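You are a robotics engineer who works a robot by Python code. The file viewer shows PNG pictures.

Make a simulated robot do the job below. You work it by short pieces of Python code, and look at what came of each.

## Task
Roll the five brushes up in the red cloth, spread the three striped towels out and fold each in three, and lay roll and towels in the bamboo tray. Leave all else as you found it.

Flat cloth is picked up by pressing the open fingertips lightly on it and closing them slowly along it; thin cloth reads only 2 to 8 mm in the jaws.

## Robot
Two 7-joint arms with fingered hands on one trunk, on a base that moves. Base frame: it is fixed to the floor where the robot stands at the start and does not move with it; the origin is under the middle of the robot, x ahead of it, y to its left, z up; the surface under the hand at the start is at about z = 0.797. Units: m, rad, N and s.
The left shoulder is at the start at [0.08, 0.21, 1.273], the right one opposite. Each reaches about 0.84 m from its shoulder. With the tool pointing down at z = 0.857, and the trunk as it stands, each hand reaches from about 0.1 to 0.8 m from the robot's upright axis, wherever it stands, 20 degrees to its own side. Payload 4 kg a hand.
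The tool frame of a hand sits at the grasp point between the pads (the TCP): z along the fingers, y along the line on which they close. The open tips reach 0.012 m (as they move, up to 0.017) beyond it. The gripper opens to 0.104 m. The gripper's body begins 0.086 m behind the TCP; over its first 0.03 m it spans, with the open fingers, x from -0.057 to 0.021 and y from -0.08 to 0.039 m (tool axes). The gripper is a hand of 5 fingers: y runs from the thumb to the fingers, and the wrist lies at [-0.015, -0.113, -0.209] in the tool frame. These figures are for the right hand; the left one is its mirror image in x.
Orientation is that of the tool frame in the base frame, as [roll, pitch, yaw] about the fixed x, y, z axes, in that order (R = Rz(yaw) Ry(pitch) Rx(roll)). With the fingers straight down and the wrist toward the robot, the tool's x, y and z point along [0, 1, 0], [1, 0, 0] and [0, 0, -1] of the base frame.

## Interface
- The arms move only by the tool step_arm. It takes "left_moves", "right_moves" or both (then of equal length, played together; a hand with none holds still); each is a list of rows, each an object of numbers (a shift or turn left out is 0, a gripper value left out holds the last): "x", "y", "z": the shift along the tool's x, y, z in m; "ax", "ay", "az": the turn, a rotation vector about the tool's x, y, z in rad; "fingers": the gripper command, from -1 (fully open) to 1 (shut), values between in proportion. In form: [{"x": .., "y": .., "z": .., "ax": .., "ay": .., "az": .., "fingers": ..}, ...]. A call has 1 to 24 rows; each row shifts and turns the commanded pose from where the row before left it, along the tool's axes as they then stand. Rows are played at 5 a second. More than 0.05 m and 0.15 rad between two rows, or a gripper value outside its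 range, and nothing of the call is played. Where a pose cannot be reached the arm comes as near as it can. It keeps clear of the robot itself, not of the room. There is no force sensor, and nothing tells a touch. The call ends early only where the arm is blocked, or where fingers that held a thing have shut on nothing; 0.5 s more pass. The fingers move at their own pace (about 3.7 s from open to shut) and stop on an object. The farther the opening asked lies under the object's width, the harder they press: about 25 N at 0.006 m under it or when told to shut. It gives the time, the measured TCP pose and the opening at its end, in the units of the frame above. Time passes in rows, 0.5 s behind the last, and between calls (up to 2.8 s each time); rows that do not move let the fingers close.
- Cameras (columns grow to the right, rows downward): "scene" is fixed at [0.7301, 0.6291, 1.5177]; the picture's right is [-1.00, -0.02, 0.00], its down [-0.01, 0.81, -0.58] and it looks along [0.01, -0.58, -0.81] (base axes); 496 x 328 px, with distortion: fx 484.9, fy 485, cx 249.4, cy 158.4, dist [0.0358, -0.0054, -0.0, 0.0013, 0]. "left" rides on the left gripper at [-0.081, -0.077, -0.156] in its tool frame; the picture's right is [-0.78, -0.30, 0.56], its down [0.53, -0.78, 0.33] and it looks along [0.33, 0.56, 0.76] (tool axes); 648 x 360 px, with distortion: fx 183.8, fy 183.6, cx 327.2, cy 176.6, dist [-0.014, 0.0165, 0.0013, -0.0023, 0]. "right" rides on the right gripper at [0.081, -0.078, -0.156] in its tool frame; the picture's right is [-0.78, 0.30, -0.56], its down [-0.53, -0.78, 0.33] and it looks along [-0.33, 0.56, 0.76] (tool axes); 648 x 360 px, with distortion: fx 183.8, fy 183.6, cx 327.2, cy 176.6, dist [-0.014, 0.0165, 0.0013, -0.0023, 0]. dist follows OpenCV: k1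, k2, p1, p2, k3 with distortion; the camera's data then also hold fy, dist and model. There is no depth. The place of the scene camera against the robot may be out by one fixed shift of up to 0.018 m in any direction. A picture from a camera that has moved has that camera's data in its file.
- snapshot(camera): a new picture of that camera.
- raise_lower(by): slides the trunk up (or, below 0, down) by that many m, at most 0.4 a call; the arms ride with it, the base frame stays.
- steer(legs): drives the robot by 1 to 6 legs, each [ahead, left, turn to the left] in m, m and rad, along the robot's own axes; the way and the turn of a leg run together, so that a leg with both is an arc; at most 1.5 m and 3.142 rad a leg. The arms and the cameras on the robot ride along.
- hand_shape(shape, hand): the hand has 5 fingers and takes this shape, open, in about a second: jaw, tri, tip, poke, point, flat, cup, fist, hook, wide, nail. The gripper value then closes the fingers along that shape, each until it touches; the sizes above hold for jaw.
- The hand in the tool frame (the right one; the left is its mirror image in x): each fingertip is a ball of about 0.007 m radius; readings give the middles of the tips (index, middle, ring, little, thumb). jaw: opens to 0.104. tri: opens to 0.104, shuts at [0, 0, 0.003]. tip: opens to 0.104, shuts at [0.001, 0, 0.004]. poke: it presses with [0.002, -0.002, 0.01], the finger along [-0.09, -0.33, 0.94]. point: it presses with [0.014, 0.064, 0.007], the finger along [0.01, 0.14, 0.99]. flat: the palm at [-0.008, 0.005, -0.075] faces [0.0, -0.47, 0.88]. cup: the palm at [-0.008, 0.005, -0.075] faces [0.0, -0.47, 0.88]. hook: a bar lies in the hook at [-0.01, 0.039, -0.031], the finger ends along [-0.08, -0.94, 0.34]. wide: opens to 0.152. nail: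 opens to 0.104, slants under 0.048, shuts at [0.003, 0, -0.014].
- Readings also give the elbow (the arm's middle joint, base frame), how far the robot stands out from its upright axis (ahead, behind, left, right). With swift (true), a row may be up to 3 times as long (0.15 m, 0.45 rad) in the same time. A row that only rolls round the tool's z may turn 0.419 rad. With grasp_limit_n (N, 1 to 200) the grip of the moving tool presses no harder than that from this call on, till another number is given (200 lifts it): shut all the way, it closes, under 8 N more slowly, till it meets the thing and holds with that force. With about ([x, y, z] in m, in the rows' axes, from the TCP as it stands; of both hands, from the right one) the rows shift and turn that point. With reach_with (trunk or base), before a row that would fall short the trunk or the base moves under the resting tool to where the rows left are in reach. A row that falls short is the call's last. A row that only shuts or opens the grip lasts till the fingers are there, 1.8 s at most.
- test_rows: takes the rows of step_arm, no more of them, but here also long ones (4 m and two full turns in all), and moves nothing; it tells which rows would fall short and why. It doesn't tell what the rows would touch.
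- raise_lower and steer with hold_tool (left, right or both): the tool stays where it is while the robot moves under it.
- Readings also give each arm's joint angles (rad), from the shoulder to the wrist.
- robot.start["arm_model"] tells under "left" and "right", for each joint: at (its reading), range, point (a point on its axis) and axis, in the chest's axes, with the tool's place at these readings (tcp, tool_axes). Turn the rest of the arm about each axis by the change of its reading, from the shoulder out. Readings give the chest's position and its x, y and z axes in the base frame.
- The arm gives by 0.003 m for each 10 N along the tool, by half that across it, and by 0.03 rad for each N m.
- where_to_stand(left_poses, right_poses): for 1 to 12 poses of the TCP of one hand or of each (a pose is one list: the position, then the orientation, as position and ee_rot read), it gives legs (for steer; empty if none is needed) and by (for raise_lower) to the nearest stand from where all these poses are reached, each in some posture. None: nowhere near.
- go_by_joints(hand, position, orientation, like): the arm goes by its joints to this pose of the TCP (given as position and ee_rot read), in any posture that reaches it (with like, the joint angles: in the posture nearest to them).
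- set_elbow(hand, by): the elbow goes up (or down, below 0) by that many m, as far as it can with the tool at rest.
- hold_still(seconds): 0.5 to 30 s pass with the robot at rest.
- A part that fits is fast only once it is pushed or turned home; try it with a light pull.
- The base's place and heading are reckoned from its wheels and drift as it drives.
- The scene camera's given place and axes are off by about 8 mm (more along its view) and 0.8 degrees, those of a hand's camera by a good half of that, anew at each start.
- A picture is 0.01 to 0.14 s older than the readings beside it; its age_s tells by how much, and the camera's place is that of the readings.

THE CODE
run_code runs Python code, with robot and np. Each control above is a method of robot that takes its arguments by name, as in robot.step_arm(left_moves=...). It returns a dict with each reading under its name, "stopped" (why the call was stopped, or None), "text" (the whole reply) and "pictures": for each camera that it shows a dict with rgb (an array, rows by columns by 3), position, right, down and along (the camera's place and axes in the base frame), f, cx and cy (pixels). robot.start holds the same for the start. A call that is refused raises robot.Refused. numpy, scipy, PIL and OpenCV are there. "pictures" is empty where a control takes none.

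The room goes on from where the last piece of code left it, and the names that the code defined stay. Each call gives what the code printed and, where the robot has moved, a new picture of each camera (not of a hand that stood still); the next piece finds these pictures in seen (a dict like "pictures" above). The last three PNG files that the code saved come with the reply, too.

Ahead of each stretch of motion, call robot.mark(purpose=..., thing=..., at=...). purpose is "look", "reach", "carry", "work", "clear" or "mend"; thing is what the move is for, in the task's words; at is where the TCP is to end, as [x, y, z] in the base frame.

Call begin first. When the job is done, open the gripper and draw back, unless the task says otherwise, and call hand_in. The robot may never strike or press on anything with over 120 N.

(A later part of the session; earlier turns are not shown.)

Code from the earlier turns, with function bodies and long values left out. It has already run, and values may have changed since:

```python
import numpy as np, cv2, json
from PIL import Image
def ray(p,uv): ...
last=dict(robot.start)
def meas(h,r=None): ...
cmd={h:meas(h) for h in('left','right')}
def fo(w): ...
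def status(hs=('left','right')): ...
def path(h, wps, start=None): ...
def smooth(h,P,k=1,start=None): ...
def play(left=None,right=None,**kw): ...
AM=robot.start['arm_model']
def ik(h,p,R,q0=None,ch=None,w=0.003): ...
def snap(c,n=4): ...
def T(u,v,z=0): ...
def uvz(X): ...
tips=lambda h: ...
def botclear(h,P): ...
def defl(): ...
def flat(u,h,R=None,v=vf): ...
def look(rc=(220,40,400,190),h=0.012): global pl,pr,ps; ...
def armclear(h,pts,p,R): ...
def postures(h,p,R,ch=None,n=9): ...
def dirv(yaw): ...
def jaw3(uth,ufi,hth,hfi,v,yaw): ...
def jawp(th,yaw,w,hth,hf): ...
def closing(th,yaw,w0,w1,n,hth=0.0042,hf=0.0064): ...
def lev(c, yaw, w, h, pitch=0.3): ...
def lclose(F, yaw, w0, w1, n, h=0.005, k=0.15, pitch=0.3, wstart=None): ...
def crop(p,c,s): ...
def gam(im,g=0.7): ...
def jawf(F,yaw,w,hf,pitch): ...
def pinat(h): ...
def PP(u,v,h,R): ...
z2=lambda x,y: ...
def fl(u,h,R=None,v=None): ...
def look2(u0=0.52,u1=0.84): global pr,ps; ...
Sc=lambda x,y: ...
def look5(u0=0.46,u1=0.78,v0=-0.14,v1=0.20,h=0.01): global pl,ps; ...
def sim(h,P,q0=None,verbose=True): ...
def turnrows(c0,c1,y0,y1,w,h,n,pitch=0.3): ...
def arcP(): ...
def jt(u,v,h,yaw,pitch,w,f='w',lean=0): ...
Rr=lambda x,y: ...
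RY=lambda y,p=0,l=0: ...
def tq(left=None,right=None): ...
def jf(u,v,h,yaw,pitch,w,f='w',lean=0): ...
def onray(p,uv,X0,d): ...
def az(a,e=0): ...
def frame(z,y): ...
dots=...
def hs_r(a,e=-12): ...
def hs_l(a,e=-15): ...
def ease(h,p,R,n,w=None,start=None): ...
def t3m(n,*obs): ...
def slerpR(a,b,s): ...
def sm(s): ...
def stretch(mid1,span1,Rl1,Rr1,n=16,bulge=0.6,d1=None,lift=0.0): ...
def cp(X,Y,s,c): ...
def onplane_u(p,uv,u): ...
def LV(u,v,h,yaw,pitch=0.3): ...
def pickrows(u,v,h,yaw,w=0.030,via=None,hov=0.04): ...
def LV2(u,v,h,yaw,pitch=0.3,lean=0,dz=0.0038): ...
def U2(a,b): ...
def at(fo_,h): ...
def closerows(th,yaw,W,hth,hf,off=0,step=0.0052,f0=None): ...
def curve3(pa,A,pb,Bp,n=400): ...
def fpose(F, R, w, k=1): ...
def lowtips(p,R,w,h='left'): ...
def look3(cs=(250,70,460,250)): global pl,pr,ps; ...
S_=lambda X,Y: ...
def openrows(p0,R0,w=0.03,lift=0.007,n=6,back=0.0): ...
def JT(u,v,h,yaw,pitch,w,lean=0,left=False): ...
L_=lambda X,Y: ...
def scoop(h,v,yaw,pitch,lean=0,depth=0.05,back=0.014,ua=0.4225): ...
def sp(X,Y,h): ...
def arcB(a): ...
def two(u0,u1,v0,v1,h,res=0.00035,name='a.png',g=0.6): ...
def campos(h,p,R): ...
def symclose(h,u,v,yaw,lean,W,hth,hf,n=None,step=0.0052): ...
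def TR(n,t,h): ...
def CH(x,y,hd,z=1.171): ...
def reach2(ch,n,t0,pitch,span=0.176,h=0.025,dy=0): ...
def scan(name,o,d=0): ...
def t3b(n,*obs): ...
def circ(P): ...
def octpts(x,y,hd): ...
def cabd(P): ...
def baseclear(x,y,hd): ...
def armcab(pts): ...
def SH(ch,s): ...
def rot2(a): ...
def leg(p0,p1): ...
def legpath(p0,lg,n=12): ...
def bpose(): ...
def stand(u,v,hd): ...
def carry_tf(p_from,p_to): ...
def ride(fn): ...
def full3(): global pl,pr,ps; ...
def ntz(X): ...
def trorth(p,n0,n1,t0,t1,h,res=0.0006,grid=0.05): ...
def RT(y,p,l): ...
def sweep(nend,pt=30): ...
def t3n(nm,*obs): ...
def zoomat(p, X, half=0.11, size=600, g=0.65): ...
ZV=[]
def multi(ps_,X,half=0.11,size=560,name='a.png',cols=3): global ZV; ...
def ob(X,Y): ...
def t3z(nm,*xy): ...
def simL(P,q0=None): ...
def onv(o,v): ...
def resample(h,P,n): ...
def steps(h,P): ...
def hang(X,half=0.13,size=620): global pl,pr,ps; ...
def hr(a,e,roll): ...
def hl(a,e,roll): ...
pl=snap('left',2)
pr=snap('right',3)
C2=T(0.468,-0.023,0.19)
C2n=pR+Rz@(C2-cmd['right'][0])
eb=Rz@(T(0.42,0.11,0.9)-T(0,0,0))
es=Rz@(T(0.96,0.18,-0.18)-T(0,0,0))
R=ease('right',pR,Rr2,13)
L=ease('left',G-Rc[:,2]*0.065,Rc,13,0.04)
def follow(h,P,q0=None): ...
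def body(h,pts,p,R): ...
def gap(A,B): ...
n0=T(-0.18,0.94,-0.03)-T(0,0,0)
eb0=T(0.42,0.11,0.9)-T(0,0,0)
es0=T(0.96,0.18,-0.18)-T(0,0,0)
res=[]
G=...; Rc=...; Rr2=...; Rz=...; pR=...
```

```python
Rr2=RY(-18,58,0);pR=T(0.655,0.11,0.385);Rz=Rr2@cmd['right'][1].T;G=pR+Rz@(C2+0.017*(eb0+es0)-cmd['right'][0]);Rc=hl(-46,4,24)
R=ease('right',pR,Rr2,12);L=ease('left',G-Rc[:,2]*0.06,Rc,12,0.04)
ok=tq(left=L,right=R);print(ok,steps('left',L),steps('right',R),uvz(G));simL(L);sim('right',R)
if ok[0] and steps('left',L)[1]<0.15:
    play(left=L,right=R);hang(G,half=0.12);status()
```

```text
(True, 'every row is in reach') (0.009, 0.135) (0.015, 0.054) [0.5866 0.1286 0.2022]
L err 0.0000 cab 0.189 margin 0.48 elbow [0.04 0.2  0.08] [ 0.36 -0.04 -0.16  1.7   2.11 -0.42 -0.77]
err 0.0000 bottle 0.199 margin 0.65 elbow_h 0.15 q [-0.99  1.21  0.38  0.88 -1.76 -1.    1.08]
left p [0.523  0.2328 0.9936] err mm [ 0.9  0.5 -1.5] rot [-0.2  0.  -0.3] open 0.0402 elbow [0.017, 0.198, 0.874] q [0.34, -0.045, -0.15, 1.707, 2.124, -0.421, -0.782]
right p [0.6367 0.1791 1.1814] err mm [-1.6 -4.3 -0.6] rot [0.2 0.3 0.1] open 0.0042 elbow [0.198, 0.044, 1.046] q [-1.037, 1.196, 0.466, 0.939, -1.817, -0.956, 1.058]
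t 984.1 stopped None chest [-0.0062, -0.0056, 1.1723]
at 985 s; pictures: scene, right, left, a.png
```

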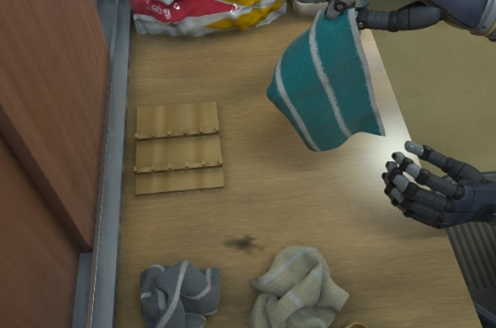

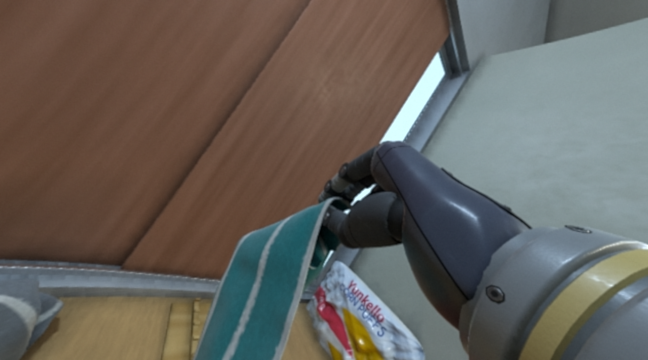

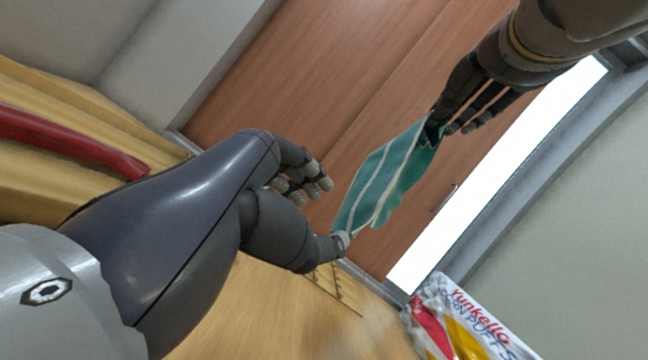

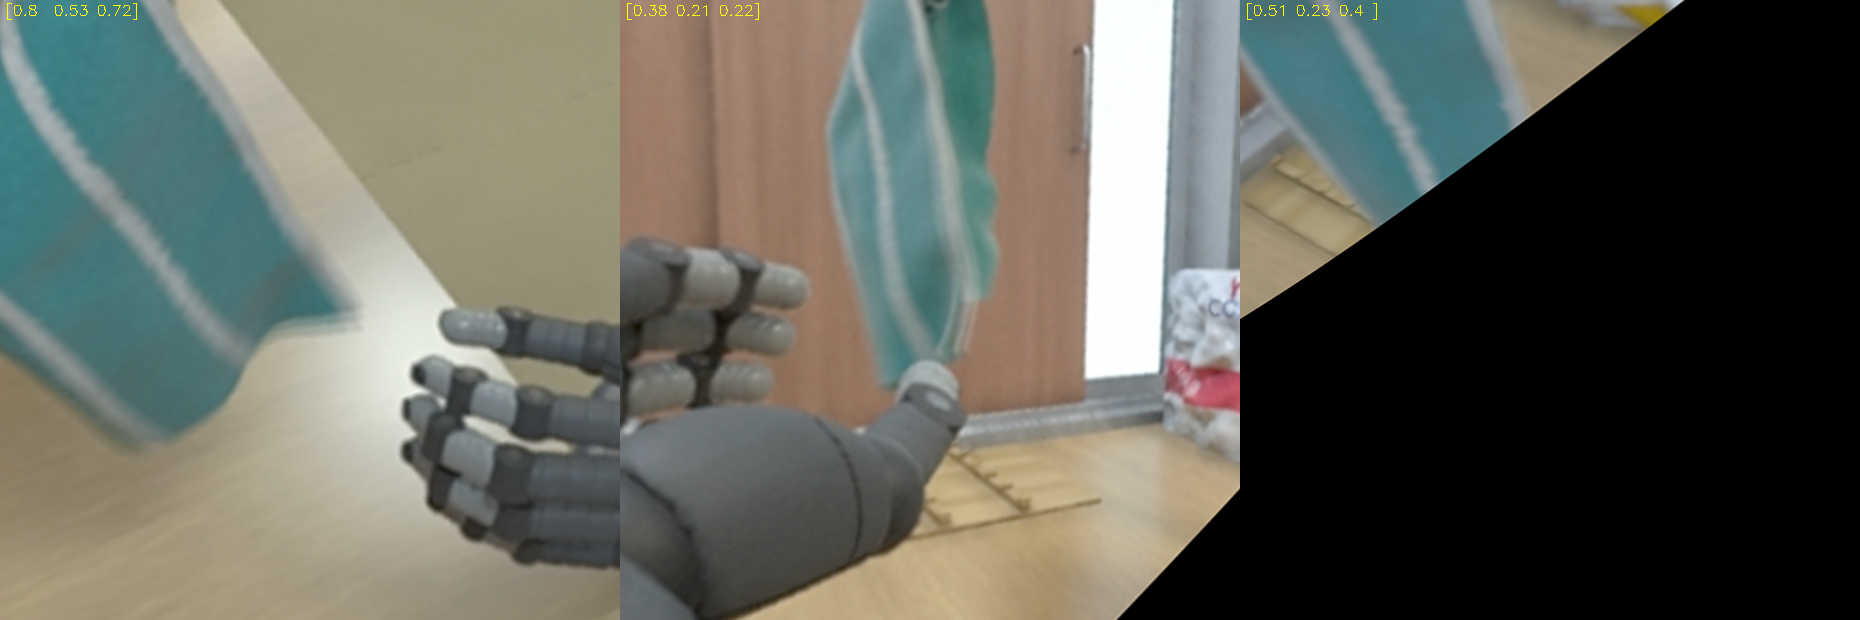

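```python
ps=snap('scene',3);pl=snap('left',3);multi([ps,pl],G,half=0.06,size=700,cols=2)
multi2=ZV
Image.fromarray(zoomat(pl,T(0.65,0.11,0.31),0.10,800)[0]).save('b.png')
```

```text
at 988 s; pictures: a.png, b.png
```

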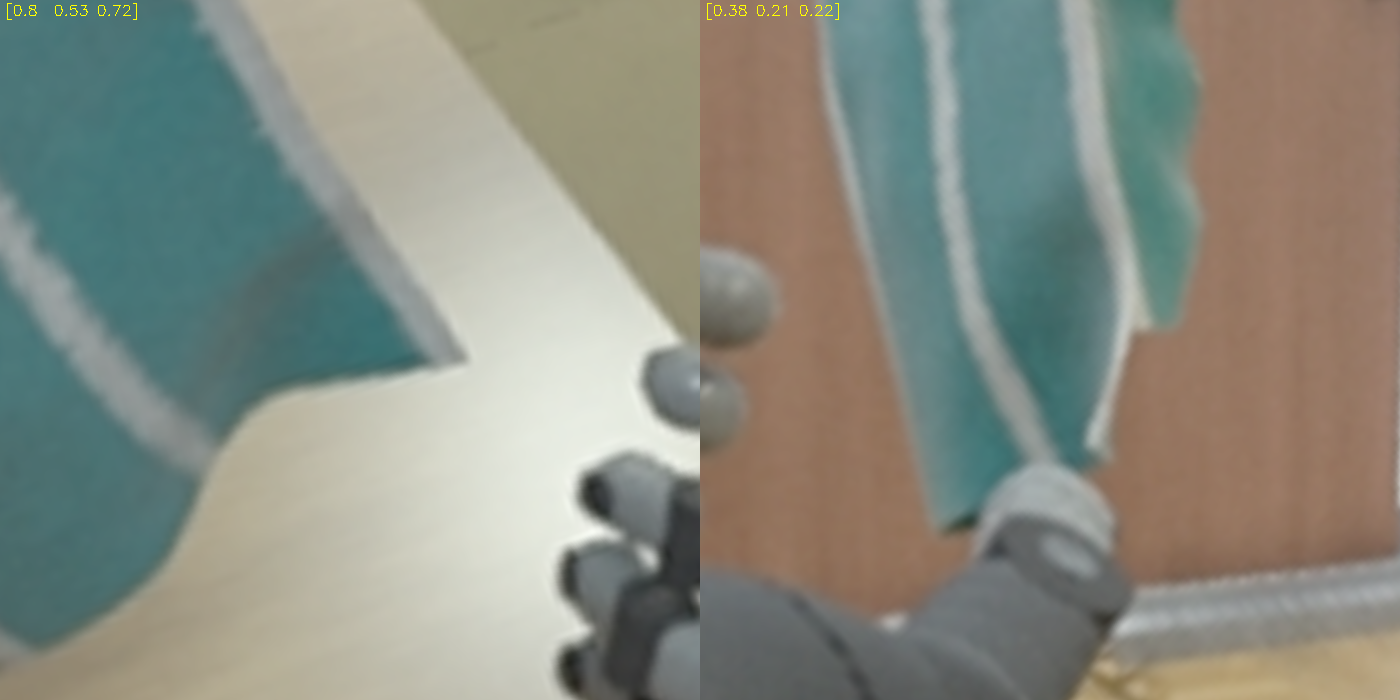

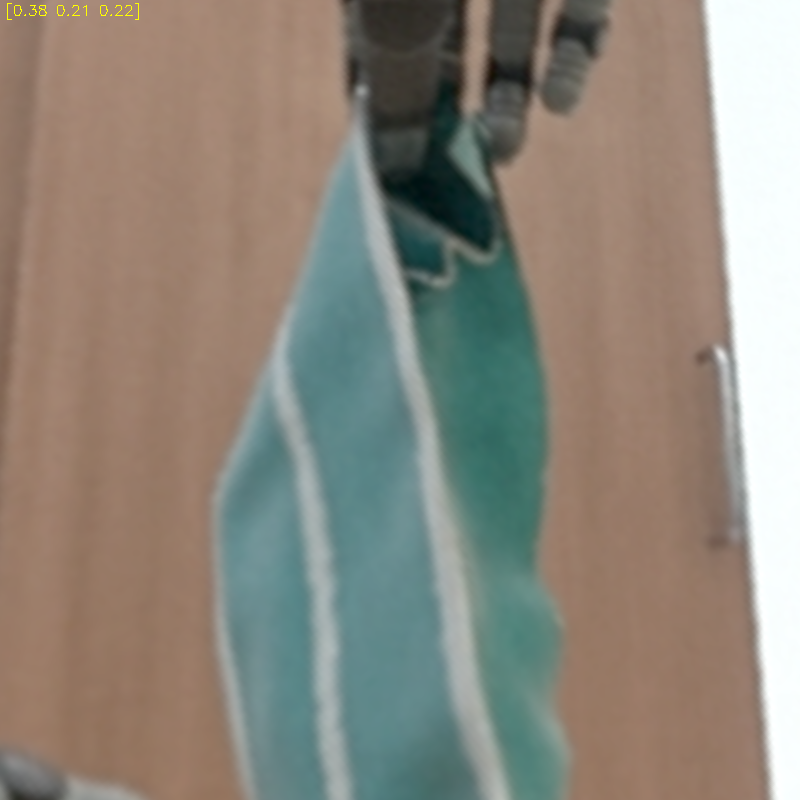

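```python
Ca=t3z('C2',(467,360),(1107,462));t3z('stripe1 end',(208,462),(1055,475));t3z('C3?',(0,640),(1175,328))
print(curve3(ps,[ob(*x)[1] for x in [(430,310),(385,240),(340,175),(290,100)]],pl,[ob(*x)[1] for x in [(1107,462),(1122,380),(1137,300),(1130,220),(1108,130),(1095,30)]]))
print([uvz(t).round(3) for t in tips('left')])
```

```text
C2 [0.563 0.128 0.187] [0.1 0.1]
stripe1 end [0.61  0.119 0.175] [0.4 0.4]
C3? [0.645 0.104 0.181] [32.6 32.6]
[[0.568 0.124 0.198 0.   ]
 [0.574 0.118 0.214 0.   ]
 [0.583 0.118 0.234 0.   ]
 [0.592 0.118 0.256 0.   ]]
[array([0.564, 0.186, 0.214]), array([0.57 , 0.19 , 0.197]), array([0.572, 0.196, 0.182]), array([0.571, 0.21 , 0.17 ]), array([0.53 , 0.153, 0.186])]
at 988 s; pictures: none, as the robot has not moved
```

```python
G=T(0.5855,0.1195,0.198);E_=meas('left')[0]-cmd['left'][0]
L=ease('left',G-E_,Rc,5,0.036);L+=[(L[-1][0],Rc,fo(w) if w>0.0125 else 1.0) for w in (0.031,0.026,0.021,0.016,0.01,0,0,0)]
print(tq(left=L));play(left=L,grasp_limit_n=18);hang(G,half=0.08);status()
```

```text
(True, 'every row is in reach')
left p [0.5676 0.1847 0.9952] err mm [ 0.3  0.2 -1.3] rot [-0.1  0.  -0.2] open 0.006 elbow [0.05, 0.215, 0.872] q [0.192, 0.075, -0.22, 1.6, 2.545, -0.25, -1.227]
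right p [0.6365 0.1799 1.1813] err mm [-1.8 -3.5 -0.7] rot [0.2 0.5 0. ] open 0.0042 elbow [0.198, 0.044, 1.046] q [-1.038, 1.196, 0.466, 0.939, -1.815, -0.956, 1.056]
t 991.8 stopped None chest [-0.0062, -0.0058, 1.1723]
at 992 s; pictures: scene, left, a.png
```

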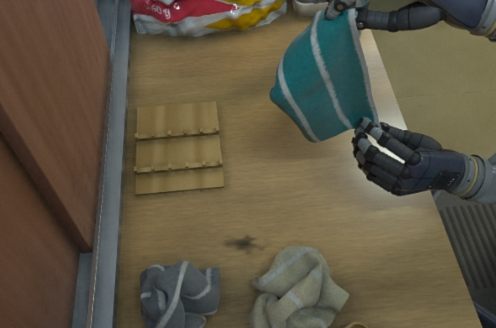

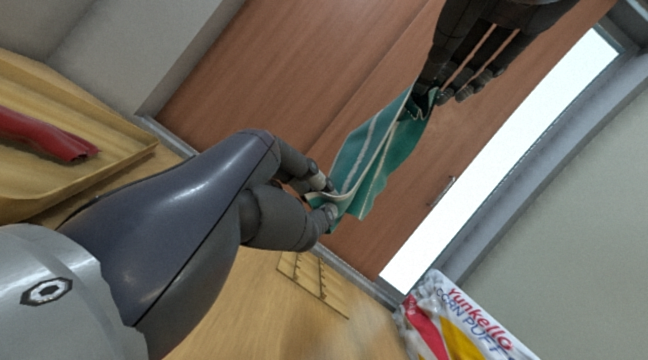

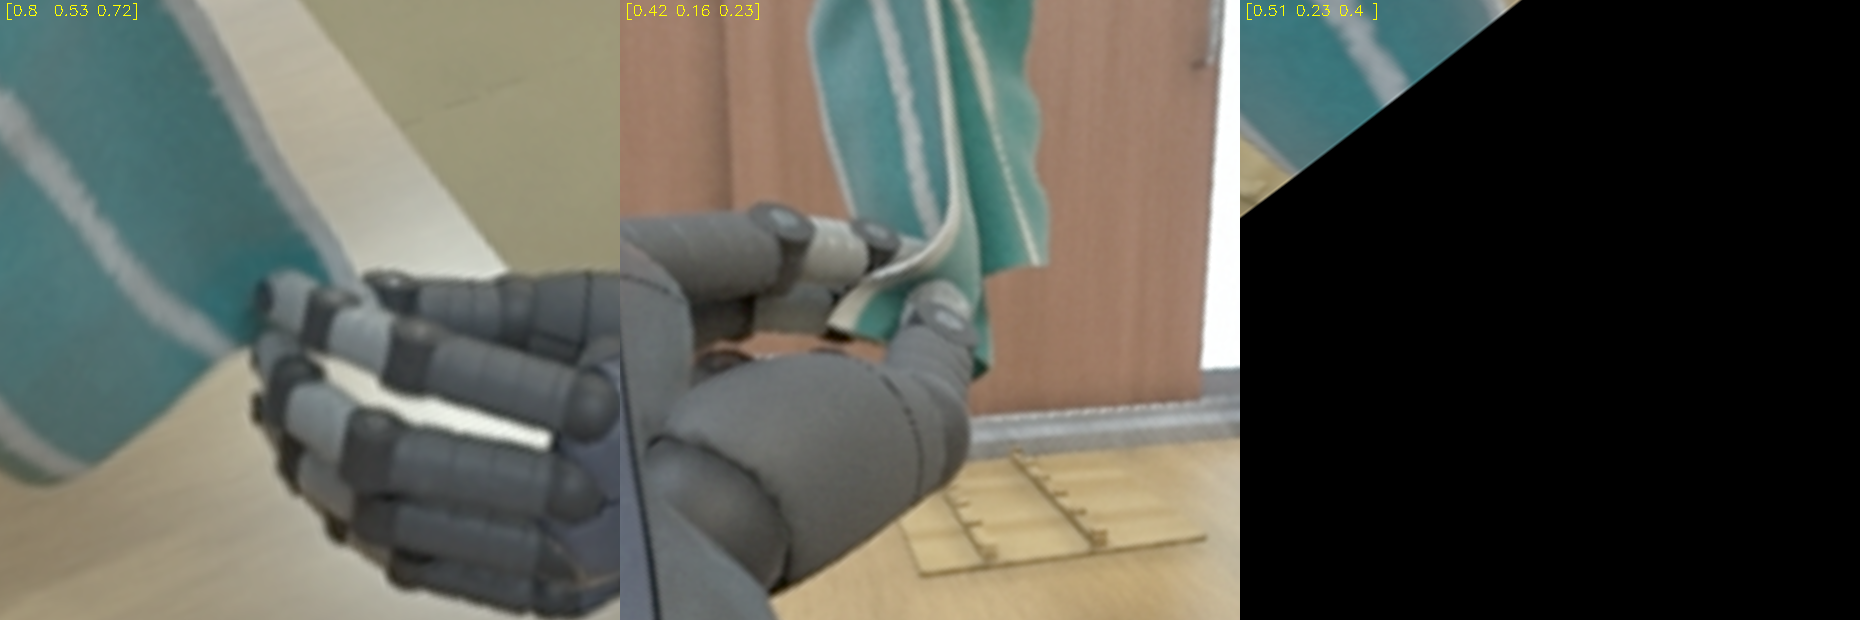

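```python
robot.mark(purpose='work',thing='teal striped towel: spread it out',at=list(T(0.55,0.04,0.30)))
RlS=RY(-12,45,-6);RrS=RY(6,45,6)
L,R=stretch(T(0.55,0.045,0.30),0.195,RlS,RrS,n=15,bulge=0.0)
print(tq(left=L,right=R),steps('left',L),steps('right',R));simL(L);sim('right',R)
print([round(np.linalg.norm(a[0]-b[0]),3) for a,b in zip(L,R)])
```

```text
(True, 'every row is in reach') (0.012, 0.105) (0.021, 0.046)
L err 0.0001 cab 0.205 margin 0.47 elbow [0.19 0.25 0.1 ] [ 0.36  0.51 -0.31  2.09  0.43 -1.13 -0.01]
err 0.0000 bottle 0.123 margin 0.52 elbow_h 0.13 q [-1.02  0.66  0.77  2.04 -0.25 -1.05 -0.22]
[np.float64(0.196), np.float64(0.193), np.float64(0.19), np.float64(0.188), np.float64(0.185), np.float64(0.183), np.float64(0.182), np.float64(0.182), np.float64(0.182), np.float64(0.184), np.float64(0.185), np.float64(0.188), np.float64(0.19), np.float64(0.193), np.float64(0.195)]
at 992 s; pictures: scene
```

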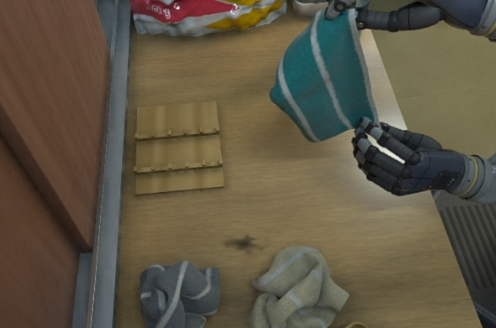

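```python
play(left=L,right=R);hang(T(0.55,0.045,0.22),half=0.16);status()
```

```text
left p [0.5314 0.2037 1.096 ] err mm [ 1.1 -0.1 -1. ] rot [ 0.4  0.1 -0.4] open 0.0027 elbow [0.159, 0.285, 0.904] q [0.431, 0.524, -0.401, 2.1, 0.422, -1.127, 0.044]
right p [0.5503 0.0062 1.0955] err mm [-2.1 -3.9 -1.5] rot [-0.1  0.   0.1] open 0.0042 elbow [0.146, -0.036, 0.931] q [-1.082, 0.682, 0.85, 2.063, -0.239, -1.038, -0.278]
t 995.5 stopped None chest [-0.0063, -0.0065, 1.1725]
at 997 s; pictures: scene, right, left, a.png
```

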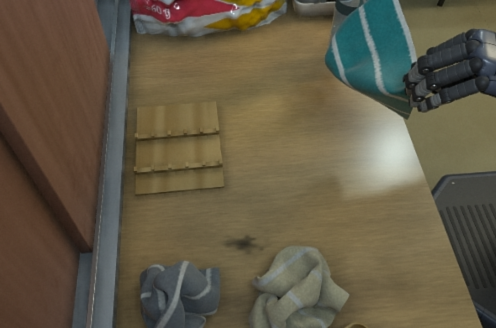

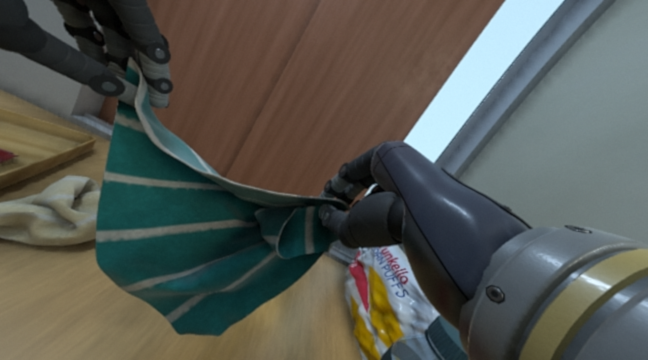

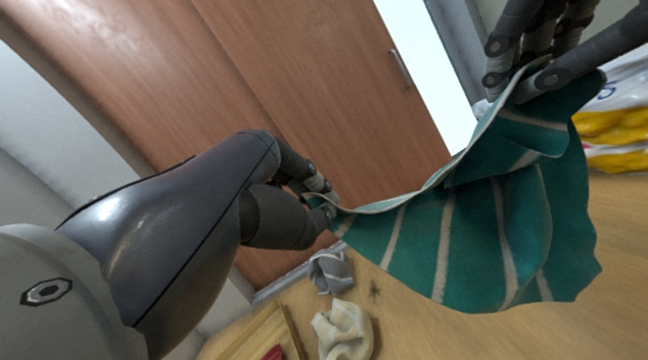

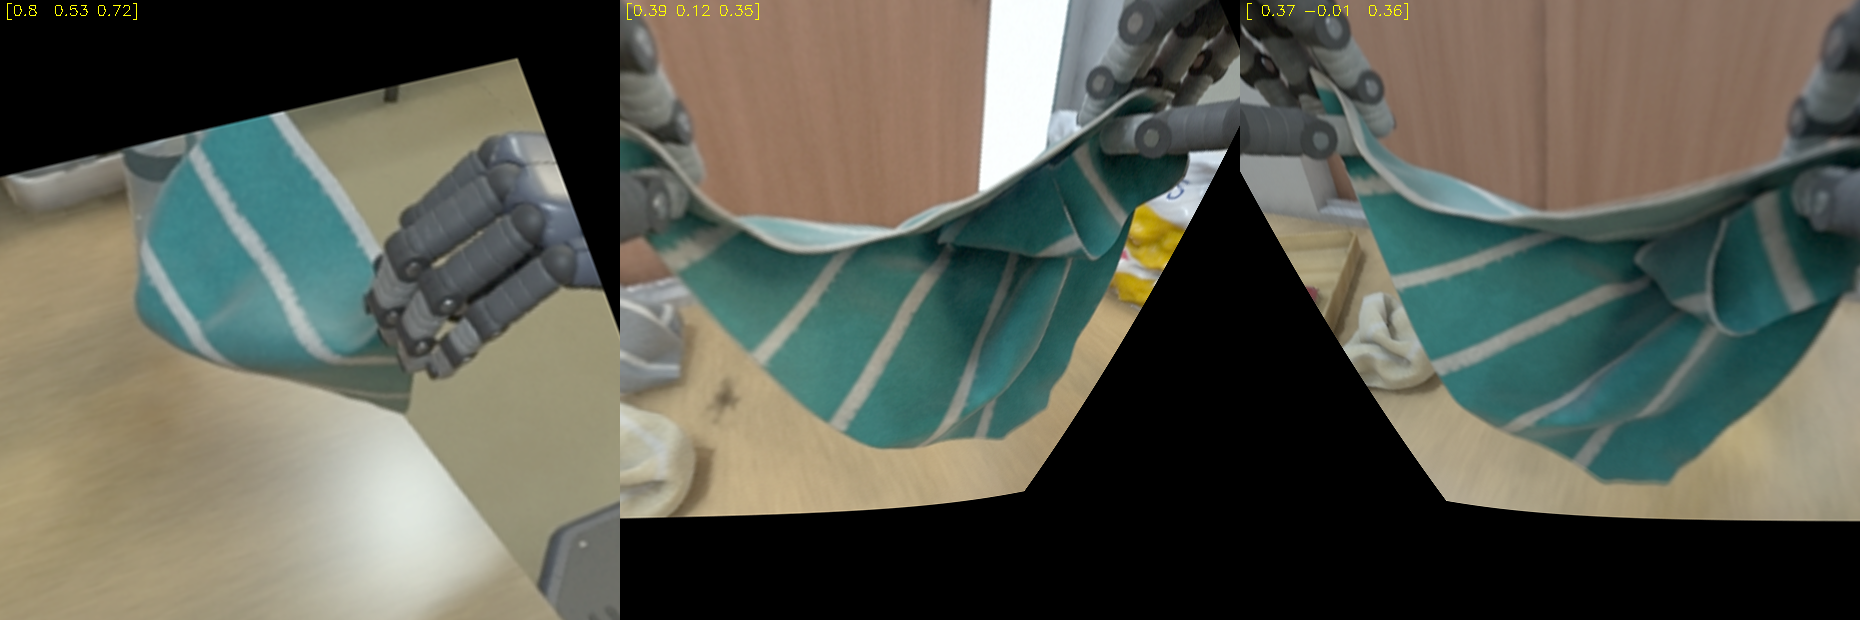

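```python
pl=snap('left',6);pr=snap('right',6);multi([pl,pr],T(0.55,-0.04,0.275),half=0.06,size=900,cols=2,name='b.png');print(last['right_fingertips'])
```

```text
[[0.0066, 0.0109, 0.004], [-0.011, 0.0075, 0.003], [-0.028, 0.004, -0.0004], [-0.0425, 0.007, -0.0125], [0.0025, -0.0002, -0.0002]]
at 997 s; pictures: b.png
```

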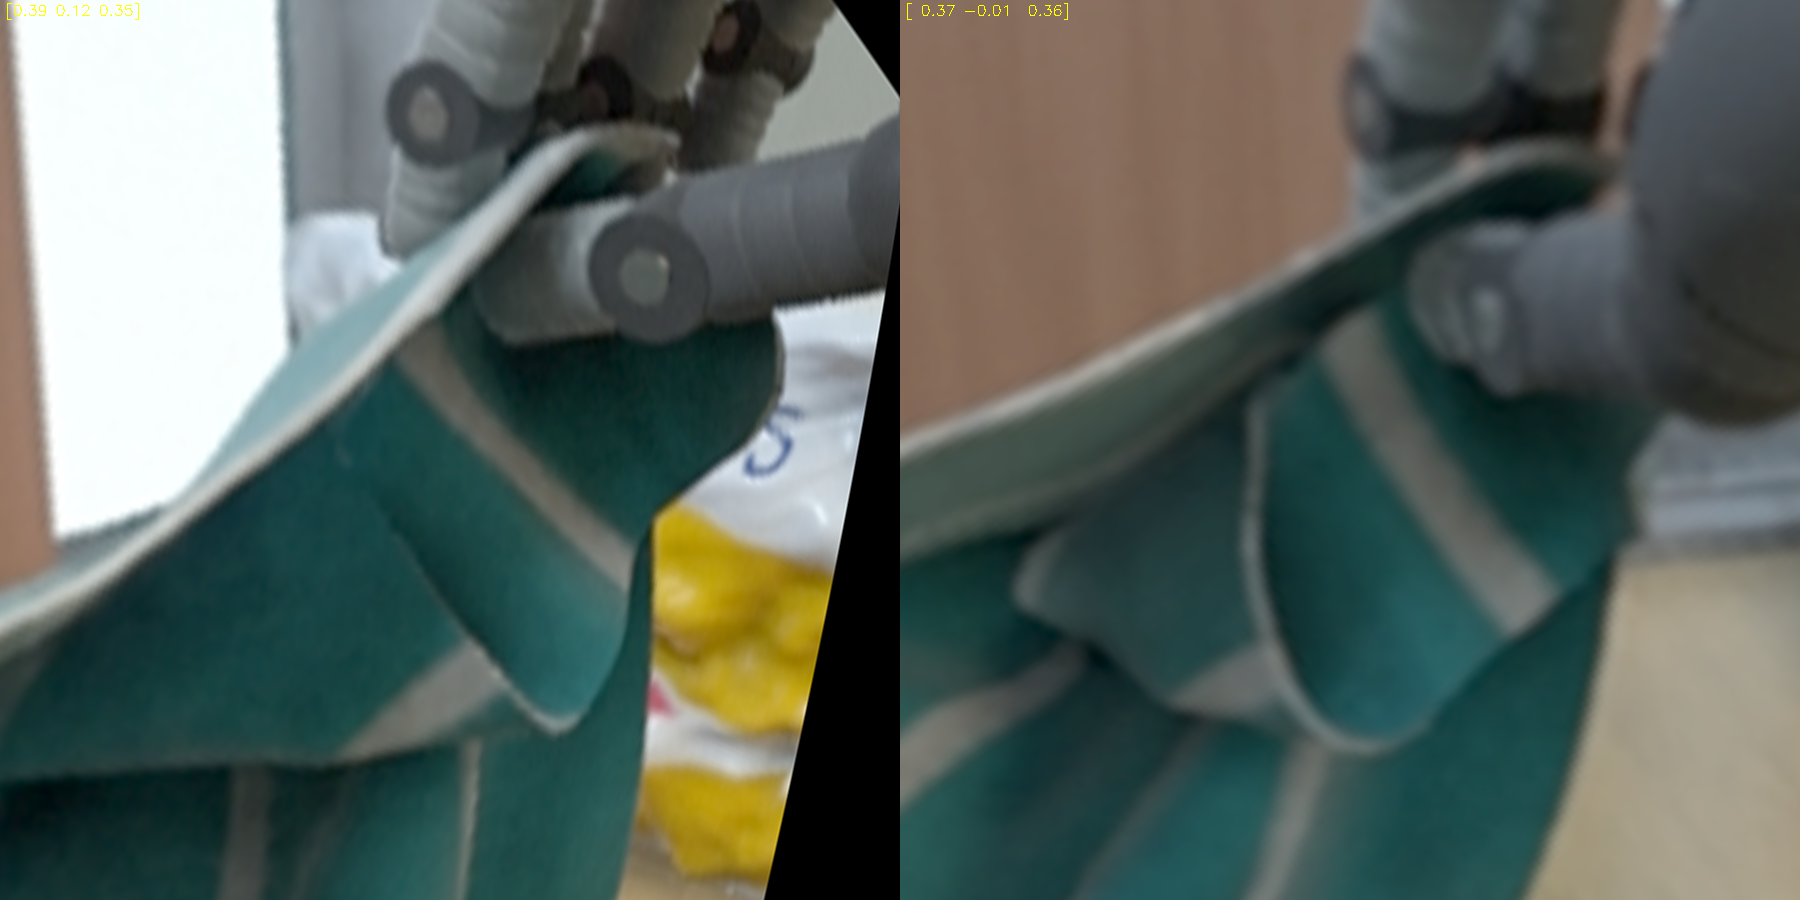

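```python
robot.mark(purpose='mend',thing='teal striped towel: free the caught layer',at=list(T(0.50,-0.05,0.23)))
Rl2=RY(14,58,0);pL=T(0.635,0.05,0.42);Rc=hr(46,4,24)
L=[(cmd['left'][0],cmd['left'][1],None)]*3+ease('left',pL,Rl2,13)
p,R_=cmd['right'][:2];R=[(p-R_[:,2]*0.005*i,R_,fo(0.04)) for i in range(4)]
R+=smooth('right',path('right',[(T(0.49,-0.085,0.285),slerpR(R_,Rc,0.35),0.04,4),(T(0.49,-0.045,0.235),Rc,0.04,8)],start=R[-1][:2]),1,start=R[-1][:2])
ok=tq(left=L,right=R);print(ok,steps('left',L),steps('right',R));simL(L);sim('right',R)
```

```text
(True, 'every row is in reach') (0.017, 0.056) (0.016, 0.111)
L err 0.0000 cab 0.194 margin 0.47 elbow [0.31 0.17 0.2 ] [-0.16  1.   -0.52  1.61 -0.71 -1.3   0.71]
err 0.0028 bottle 0.102 margin 0.03 elbow_h 0.08 q [-1.59 -0.28  0.97  1.93 -1.6  -0.49  2.97]
at 997 s; pictures: scene
```

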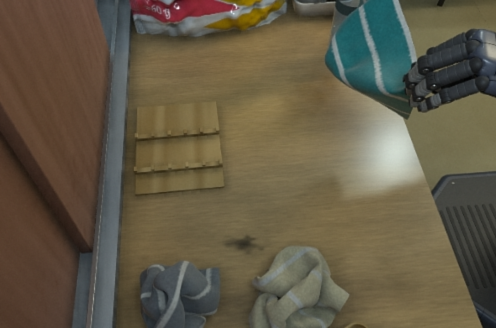

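```python
Rc=hr(54,-16,40)
R=[(p-R_[:,2]*0.005*i,R_,fo(0.04)) for i in range(4)]
R+=smooth('right',path('right',[(T(0.50,-0.085,0.285),slerpR(R_,Rc,0.35),0.04,4),(T(0.515,-0.055,0.24),Rc,0.04,8)],start=R[-1][:2]),1,start=R[-1][:2])
ok=tq(left=L,right=R);print(ok,steps('left',L),steps('right',R));q=sim('right',R)
if ok[0] and abs(q[6])<2.3:
    play(left=L,right=R);status()
```

```text
(True, 'every row is in reach') (0.017, 0.056) (0.014, 0.075)
err 0.0000 bottle 0.071 margin 0.34 elbow_h 0.08 q [-1.27  0.07  1.2   1.97  0.98 -0.48 -0.09]
left p [0.6277 0.1212 1.2142] err mm [ 2.4 -0.4 -2.8] rot [0.2 0.2 0.2] open 0.0027 elbow [0.291, 0.205, 0.995] q [-0.169, 0.995, -0.508, 1.609, -0.714, -1.299, 0.702]
right p [0.5167 0.0005 1.035 ] err mm [-1.2 -3.2 -2. ] rot [-0.1  0.3  0. ] open 0.0399 elbow [0.075, -0.206, 0.872] q [-1.279, 0.019, 1.192, 1.977, 1.011, -0.447, -0.077]
t 1001.8 stopped None chest [-0.006, -0.0074, 1.1724]
at 1002 s; pictures: scene, right, left
```

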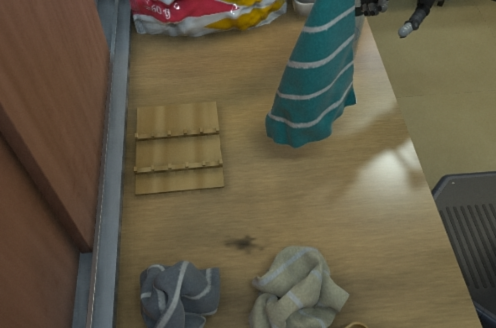

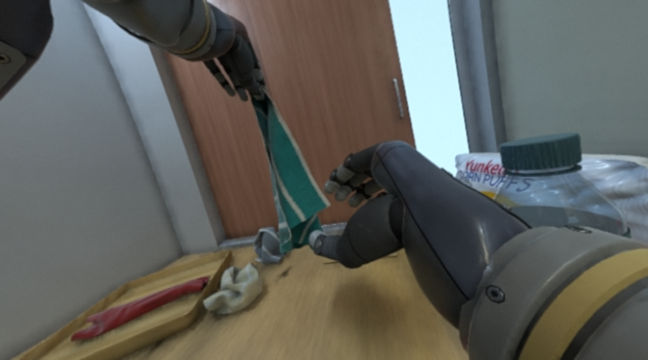

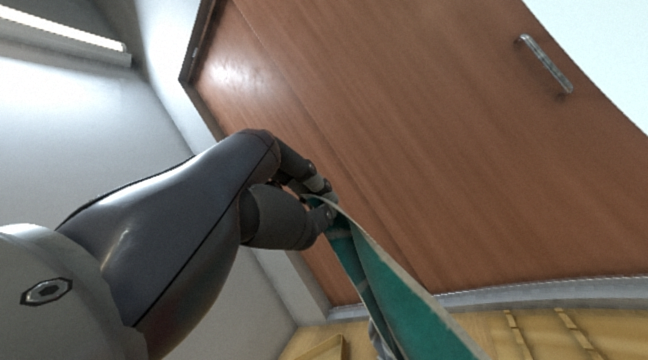

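```python
hang(T(0.62,0.04,0.25),half=0.19)
```

```text
at 1005 s; pictures: a.png
```

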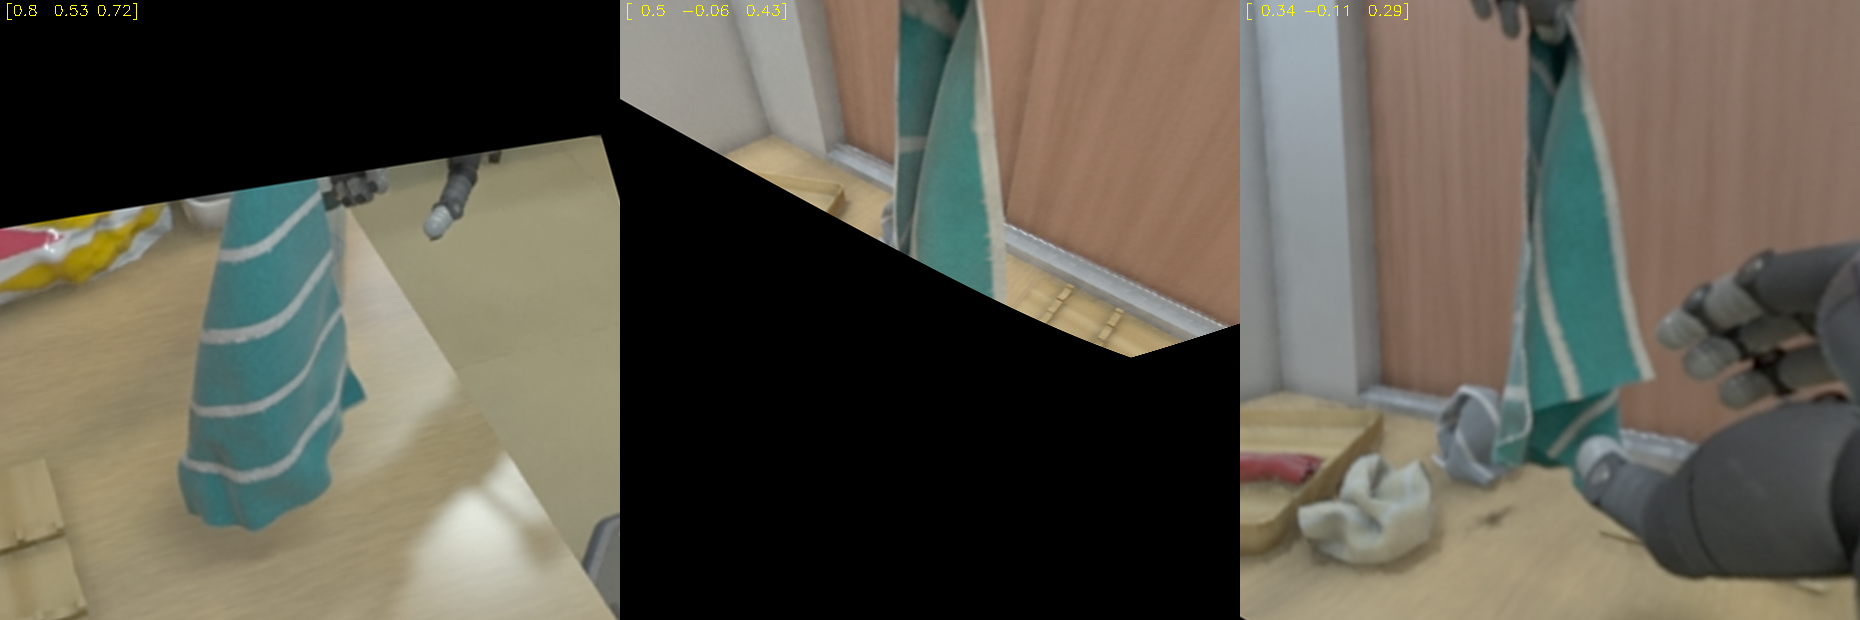

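```python
print(curve3(pl,[ob(*x)[1] for x in [(985,30),(995,120),(1002,200),(1005,290)]],pr,[ob(*x)[1] for x in [(1578,30),(1600,120),(1617,200),(1628,280),(1643,340),(1655,378)]]))
gL=meas('left')[0]
def ondist(o,X0,dist):
    c,v=ray(*o);v=v[0]/np.linalg.norm(v[0]);b=v@(c-X0);disc=b*b-((c-X0)@(c-X0)-dist**2)
    return [uvz(c+v*(-b+s*np.sqrt(max(disc,0)))).round(3) for s in (-1,1)]
for dd in (0.21,0.22,0.23): print(dd,ondist(ob(1655,378),gL,dd))
t3z('C3',(367,400),(1495,462))
c,v=ray(*ob(1655,378));print([uvz(c+v[0]/np.linalg.norm(v[0])*s).round(3) for s in (0.26,0.28,0.30,0.32)])
dots(ps,[c+v[0]/np.linalg.norm(v[0])*s for s in np.arange(0.22,0.38,0.02)],'b.png',6,(240,0,440,160))
```

```text
[[ 0.622  0.019  0.397  0.   ]
 [ 0.623  0.013  0.371  0.   ]
 [ 0.624  0.005  0.342  0.   ]
 [ 0.623 -0.005  0.296  0.   ]]
0.21 [array([ 0.607, -0.031,  0.219]), array([ 0.607, -0.031,  0.219])]
0.22 [array([ 0.569, -0.042,  0.229]), array([ 0.645, -0.02 ,  0.209])]
0.23 [array([ 0.534, -0.053,  0.239]), array([ 0.68 , -0.01 ,  0.199])]
C3 [0.581 0.052 0.165] [2.8 2.8]
[array([ 0.58 , -0.039,  0.226]), array([ 0.599, -0.034,  0.221]), array([ 0.617, -0.028,  0.216]), array([ 0.636, -0.023,  0.211])]
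at 1005 s; pictures: b.png
```

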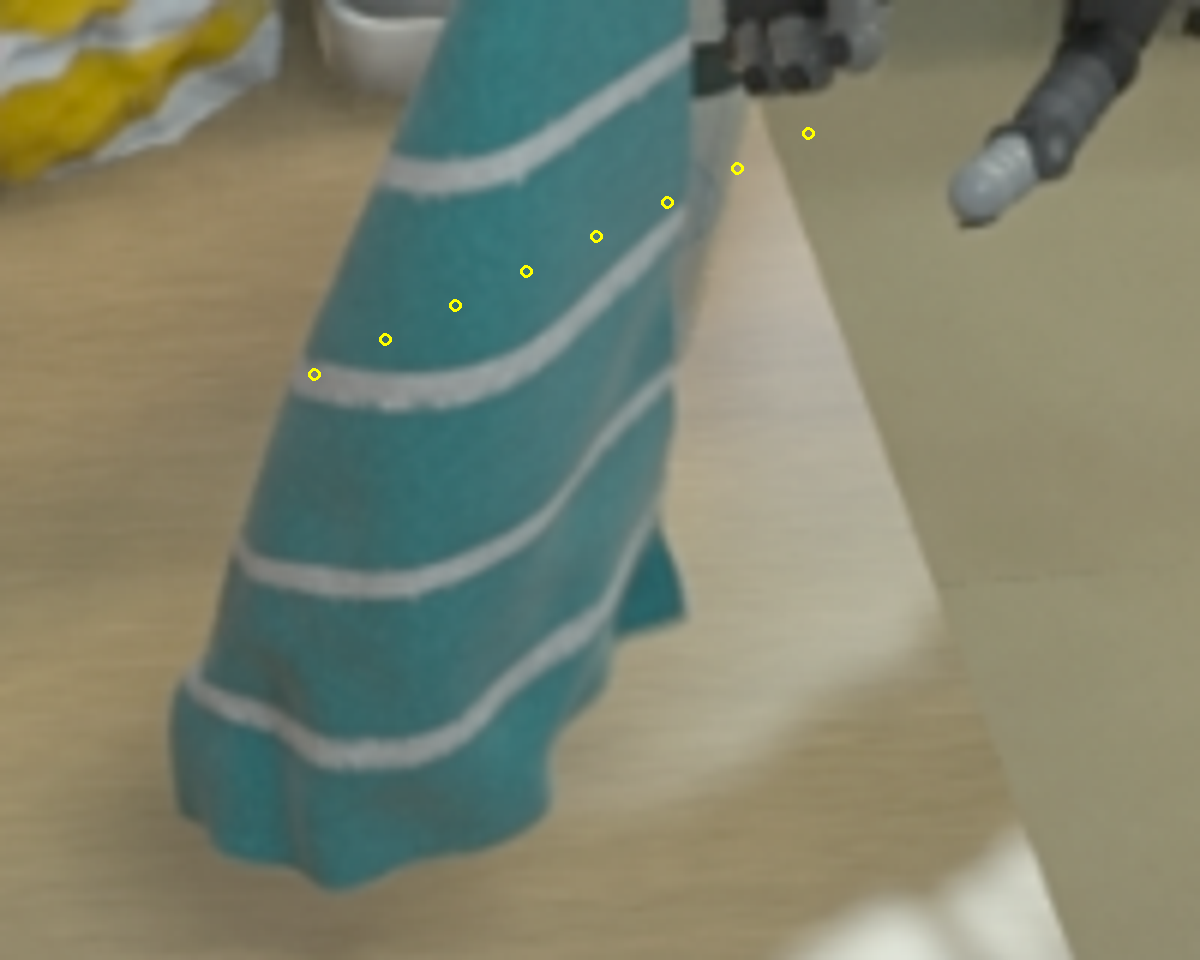

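```python
PRa=pr;PLa=pl
Rl2=RY(-10,58,0);pL=T(0.605,0.16,0.42);Rz=Rl2@cmd['left'][1].T
C1=T(0.622,-0.027,0.215);C1n=pL+Rz@(C1-cmd['left'][0]);D=lambda *a:T(*a)-T(0,0,0)
G=C1n+0.017*(D(0.15,0.3,0.94)+D(0.14,0.95,-0.27));Rc=hr(70,-8,10);print(uvz(C1n),uvz(G))
L=ease('left',pL,Rl2,10);R=ease('right',G-Rc[:,2]*0.075,Rc,10,0.034)
ok=tq(left=L,right=R);print(ok,steps('left',L),steps('right',R));simL(L);q=sim('right',R)
robot.mark(purpose='mend',thing='teal striped towel: take the corner again',at=list(G))
if ok[0]: play(left=L,right=R);status()
```

```text
[0.5618 0.0949 0.215 ] [0.5667 0.1162 0.2264]
(True, 'every row is in reach') (0.014, 0.052) (0.013, 0.069)
L err 0.0000 cab 0.207 margin 0.63 elbow [0.27 0.28 0.16] [ 0.37  0.84 -0.38  1.93  0.28 -1.02  0.16]
err 0.0000 bottle 0.074 margin 0.60 elbow_h 0.08 q [-1.26  0.49  1.19  1.78  0.64 -0.75  0.34]
left p [0.5856 0.2272 1.2159] err mm [ 2.6 -0.3 -1.1] rot [ 0.5  0.  -0.2] open 0.0021 elbow [0.235, 0.312, 0.96] q [0.358, 0.85, -0.377, 1.934, 0.272, -1.037, 0.169]
right p [0.5308 0.1042 1.0331] err mm [-1.8 -3.2 -0.7] rot [-0.   0.4  0.2] open 0.0351 elbow [0.099, -0.074, 0.903] q [-1.279, 0.482, 1.22, 1.803, 0.667, -0.759, 0.333]
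t 1007.9 stopped None chest [-0.0061, -0.0063, 1.1723]
at 1008 s; pictures: scene, right, left
```

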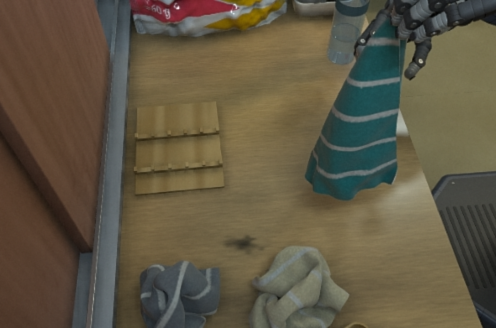

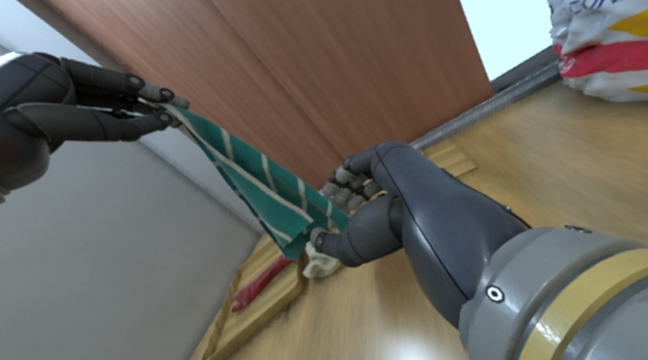

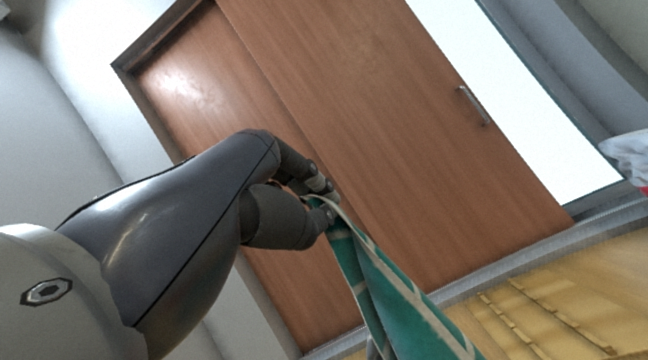

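```python
hang(G,half=0.11)
```

```text
at 1011 s; pictures: a.png
```

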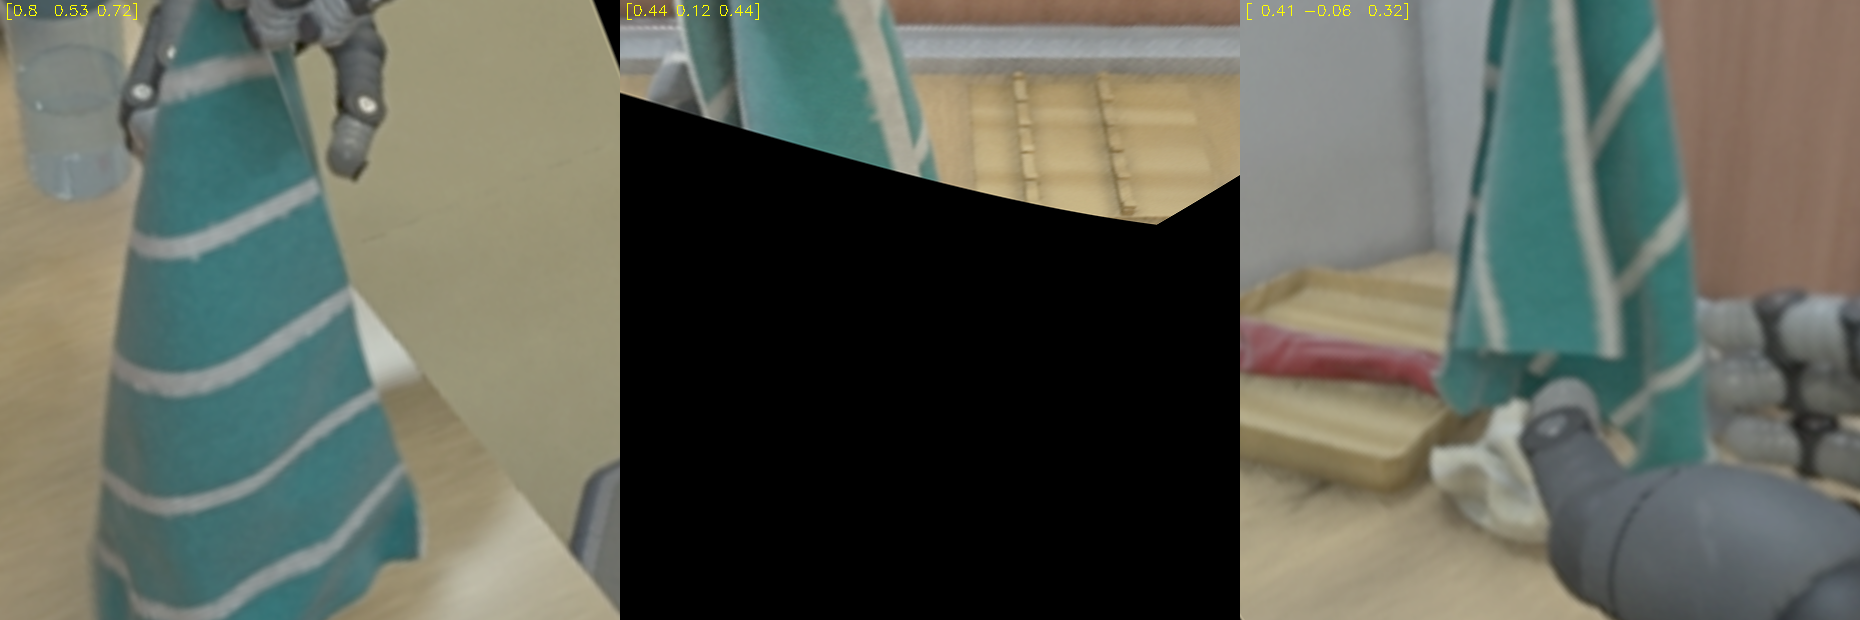

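```python
print(curve3(pl,[ob(*x)[1] for x in [(872,10),(890,70),(905,120),(920,172)]],pr,[ob(*x)[1] for x in [(1575,0),(1585,100),(1597,190),(1612,270),(1620,357)]]))
def moved(p,p0,R0,p1,R1):
    Rz=R1@R0.T;q=dict(p);q['position']=p1+Rz@(np.array(p['position'])-p0)
    for k in('right','down','along'): q[k]=Rz@np.array(p[k])
    return q
PRm=moved(PRa,gL,RY(14,58,0),meas('left')[0],Rl2)
uvA=zoomat(PRa,T(0.62,0.04,0.25),0.19,620)[1]
oa=lambda X,Y:(PRm,tuple(uvA[Y,X-1240].astype(float)))
t3m('C1',oa(1655,378),ob(1620,357));t3m('stripe1 end',oa(1577,398),ob(1495,352));t3m('fold',oa(1535,408),ob(1455,350))
t3z('C3',(420,557),(1437,385));t3z('far wall s3',(135,243),(1660,45));t3z('far wall s4',(115,365),(1685,210));t3z('far wall s5',(105,475),(1700,360));t3z('far wall s4b',(135,243),(1685,210));t3z('far wall s5b',(115,365),(1700,360))
print([uvz(t).round(3) for t in tips('right')])
```

```text
[[0.591 0.131 0.328 0.   ]
 [0.591 0.127 0.311 0.   ]
 [0.59  0.123 0.293 0.   ]
 [0.592 0.119 0.27  0.   ]]
C1 [0.58  0.094 0.212] [0.2 0.2]
stripe1 end [0.56  0.14  0.204] [0.5 0.5]
fold [0.558 0.164 0.198] [1. 1.]
C3 [0.565 0.192 0.167] [0.6 0.6]
far wall s3 [0.64  0.135 0.312] [1.8 1.8]
far wall s4 [0.646 0.122 0.247] [2. 2.]
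far wall s5 [0.651 0.112 0.18 ] [2. 2.]
far wall s4b [0.617 0.093 0.26 ] [4.7 4.7]
far wall s5b [0.627 0.087 0.199] [4.7 4.7]
[array([0.562, 0.04 , 0.245]), array([0.565, 0.038, 0.229]), array([0.564, 0.031, 0.213]), array([0.565, 0.017, 0.199]), array([0.517, 0.054, 0.231])]
at 1011 s; pictures: none, as the robot has not moved
```

```python
G=T(0.5765,0.1175,0.2255);Rc=hr(86,-8,0);E_=meas('right')[0]-cmd['right'][0]
R=smooth('right',path('right',[(G-E_-Rc[:,2]*0.045,Rc,0.034,3),(G-E_,Rc,0.034,4)]),1);R+=[(R[-1][0],Rc,fo(w) if w>0.0125 else 1.0) for w in (0.029,0.024,0.019,0.014,0,0,0,0)]
ok=tq(right=R);print(ok,steps('right',R));sim('right',R)
if ok[0]: play(right=R,grasp_limit_n=18);hang(G,half=0.08);status()
```

```text
(True, 'every row is in reach') (0.015, 0.103)
err 0.0000 bottle 0.057 margin 0.73 elbow_h 0.12 q [-0.99  0.77  1.04  1.43  0.61 -1.01  0.29]
left p [0.5852 0.2272 1.2153] err mm [ 2.2 -0.3 -1.7] rot [ 0.5  0.  -0.2] open 0.0021 elbow [0.235, 0.312, 0.96] q [0.358, 0.846, -0.377, 1.937, 0.271, -1.038, 0.169]
right p [0.5597 0.1823 1.0229] err mm [-1.6 -2.9 -0.3] rot [ 0.   0.5 -0.3] open 0.0 elbow [0.166, -0.024, 0.946] q [-0.997, 0.749, 1.049, 1.45, 0.63, -1.011, 0.281]
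t 1018.2 stopped None chest [-0.0058, -0.0061, 1.1724]
at 1019 s; pictures: scene, right, a.png
```

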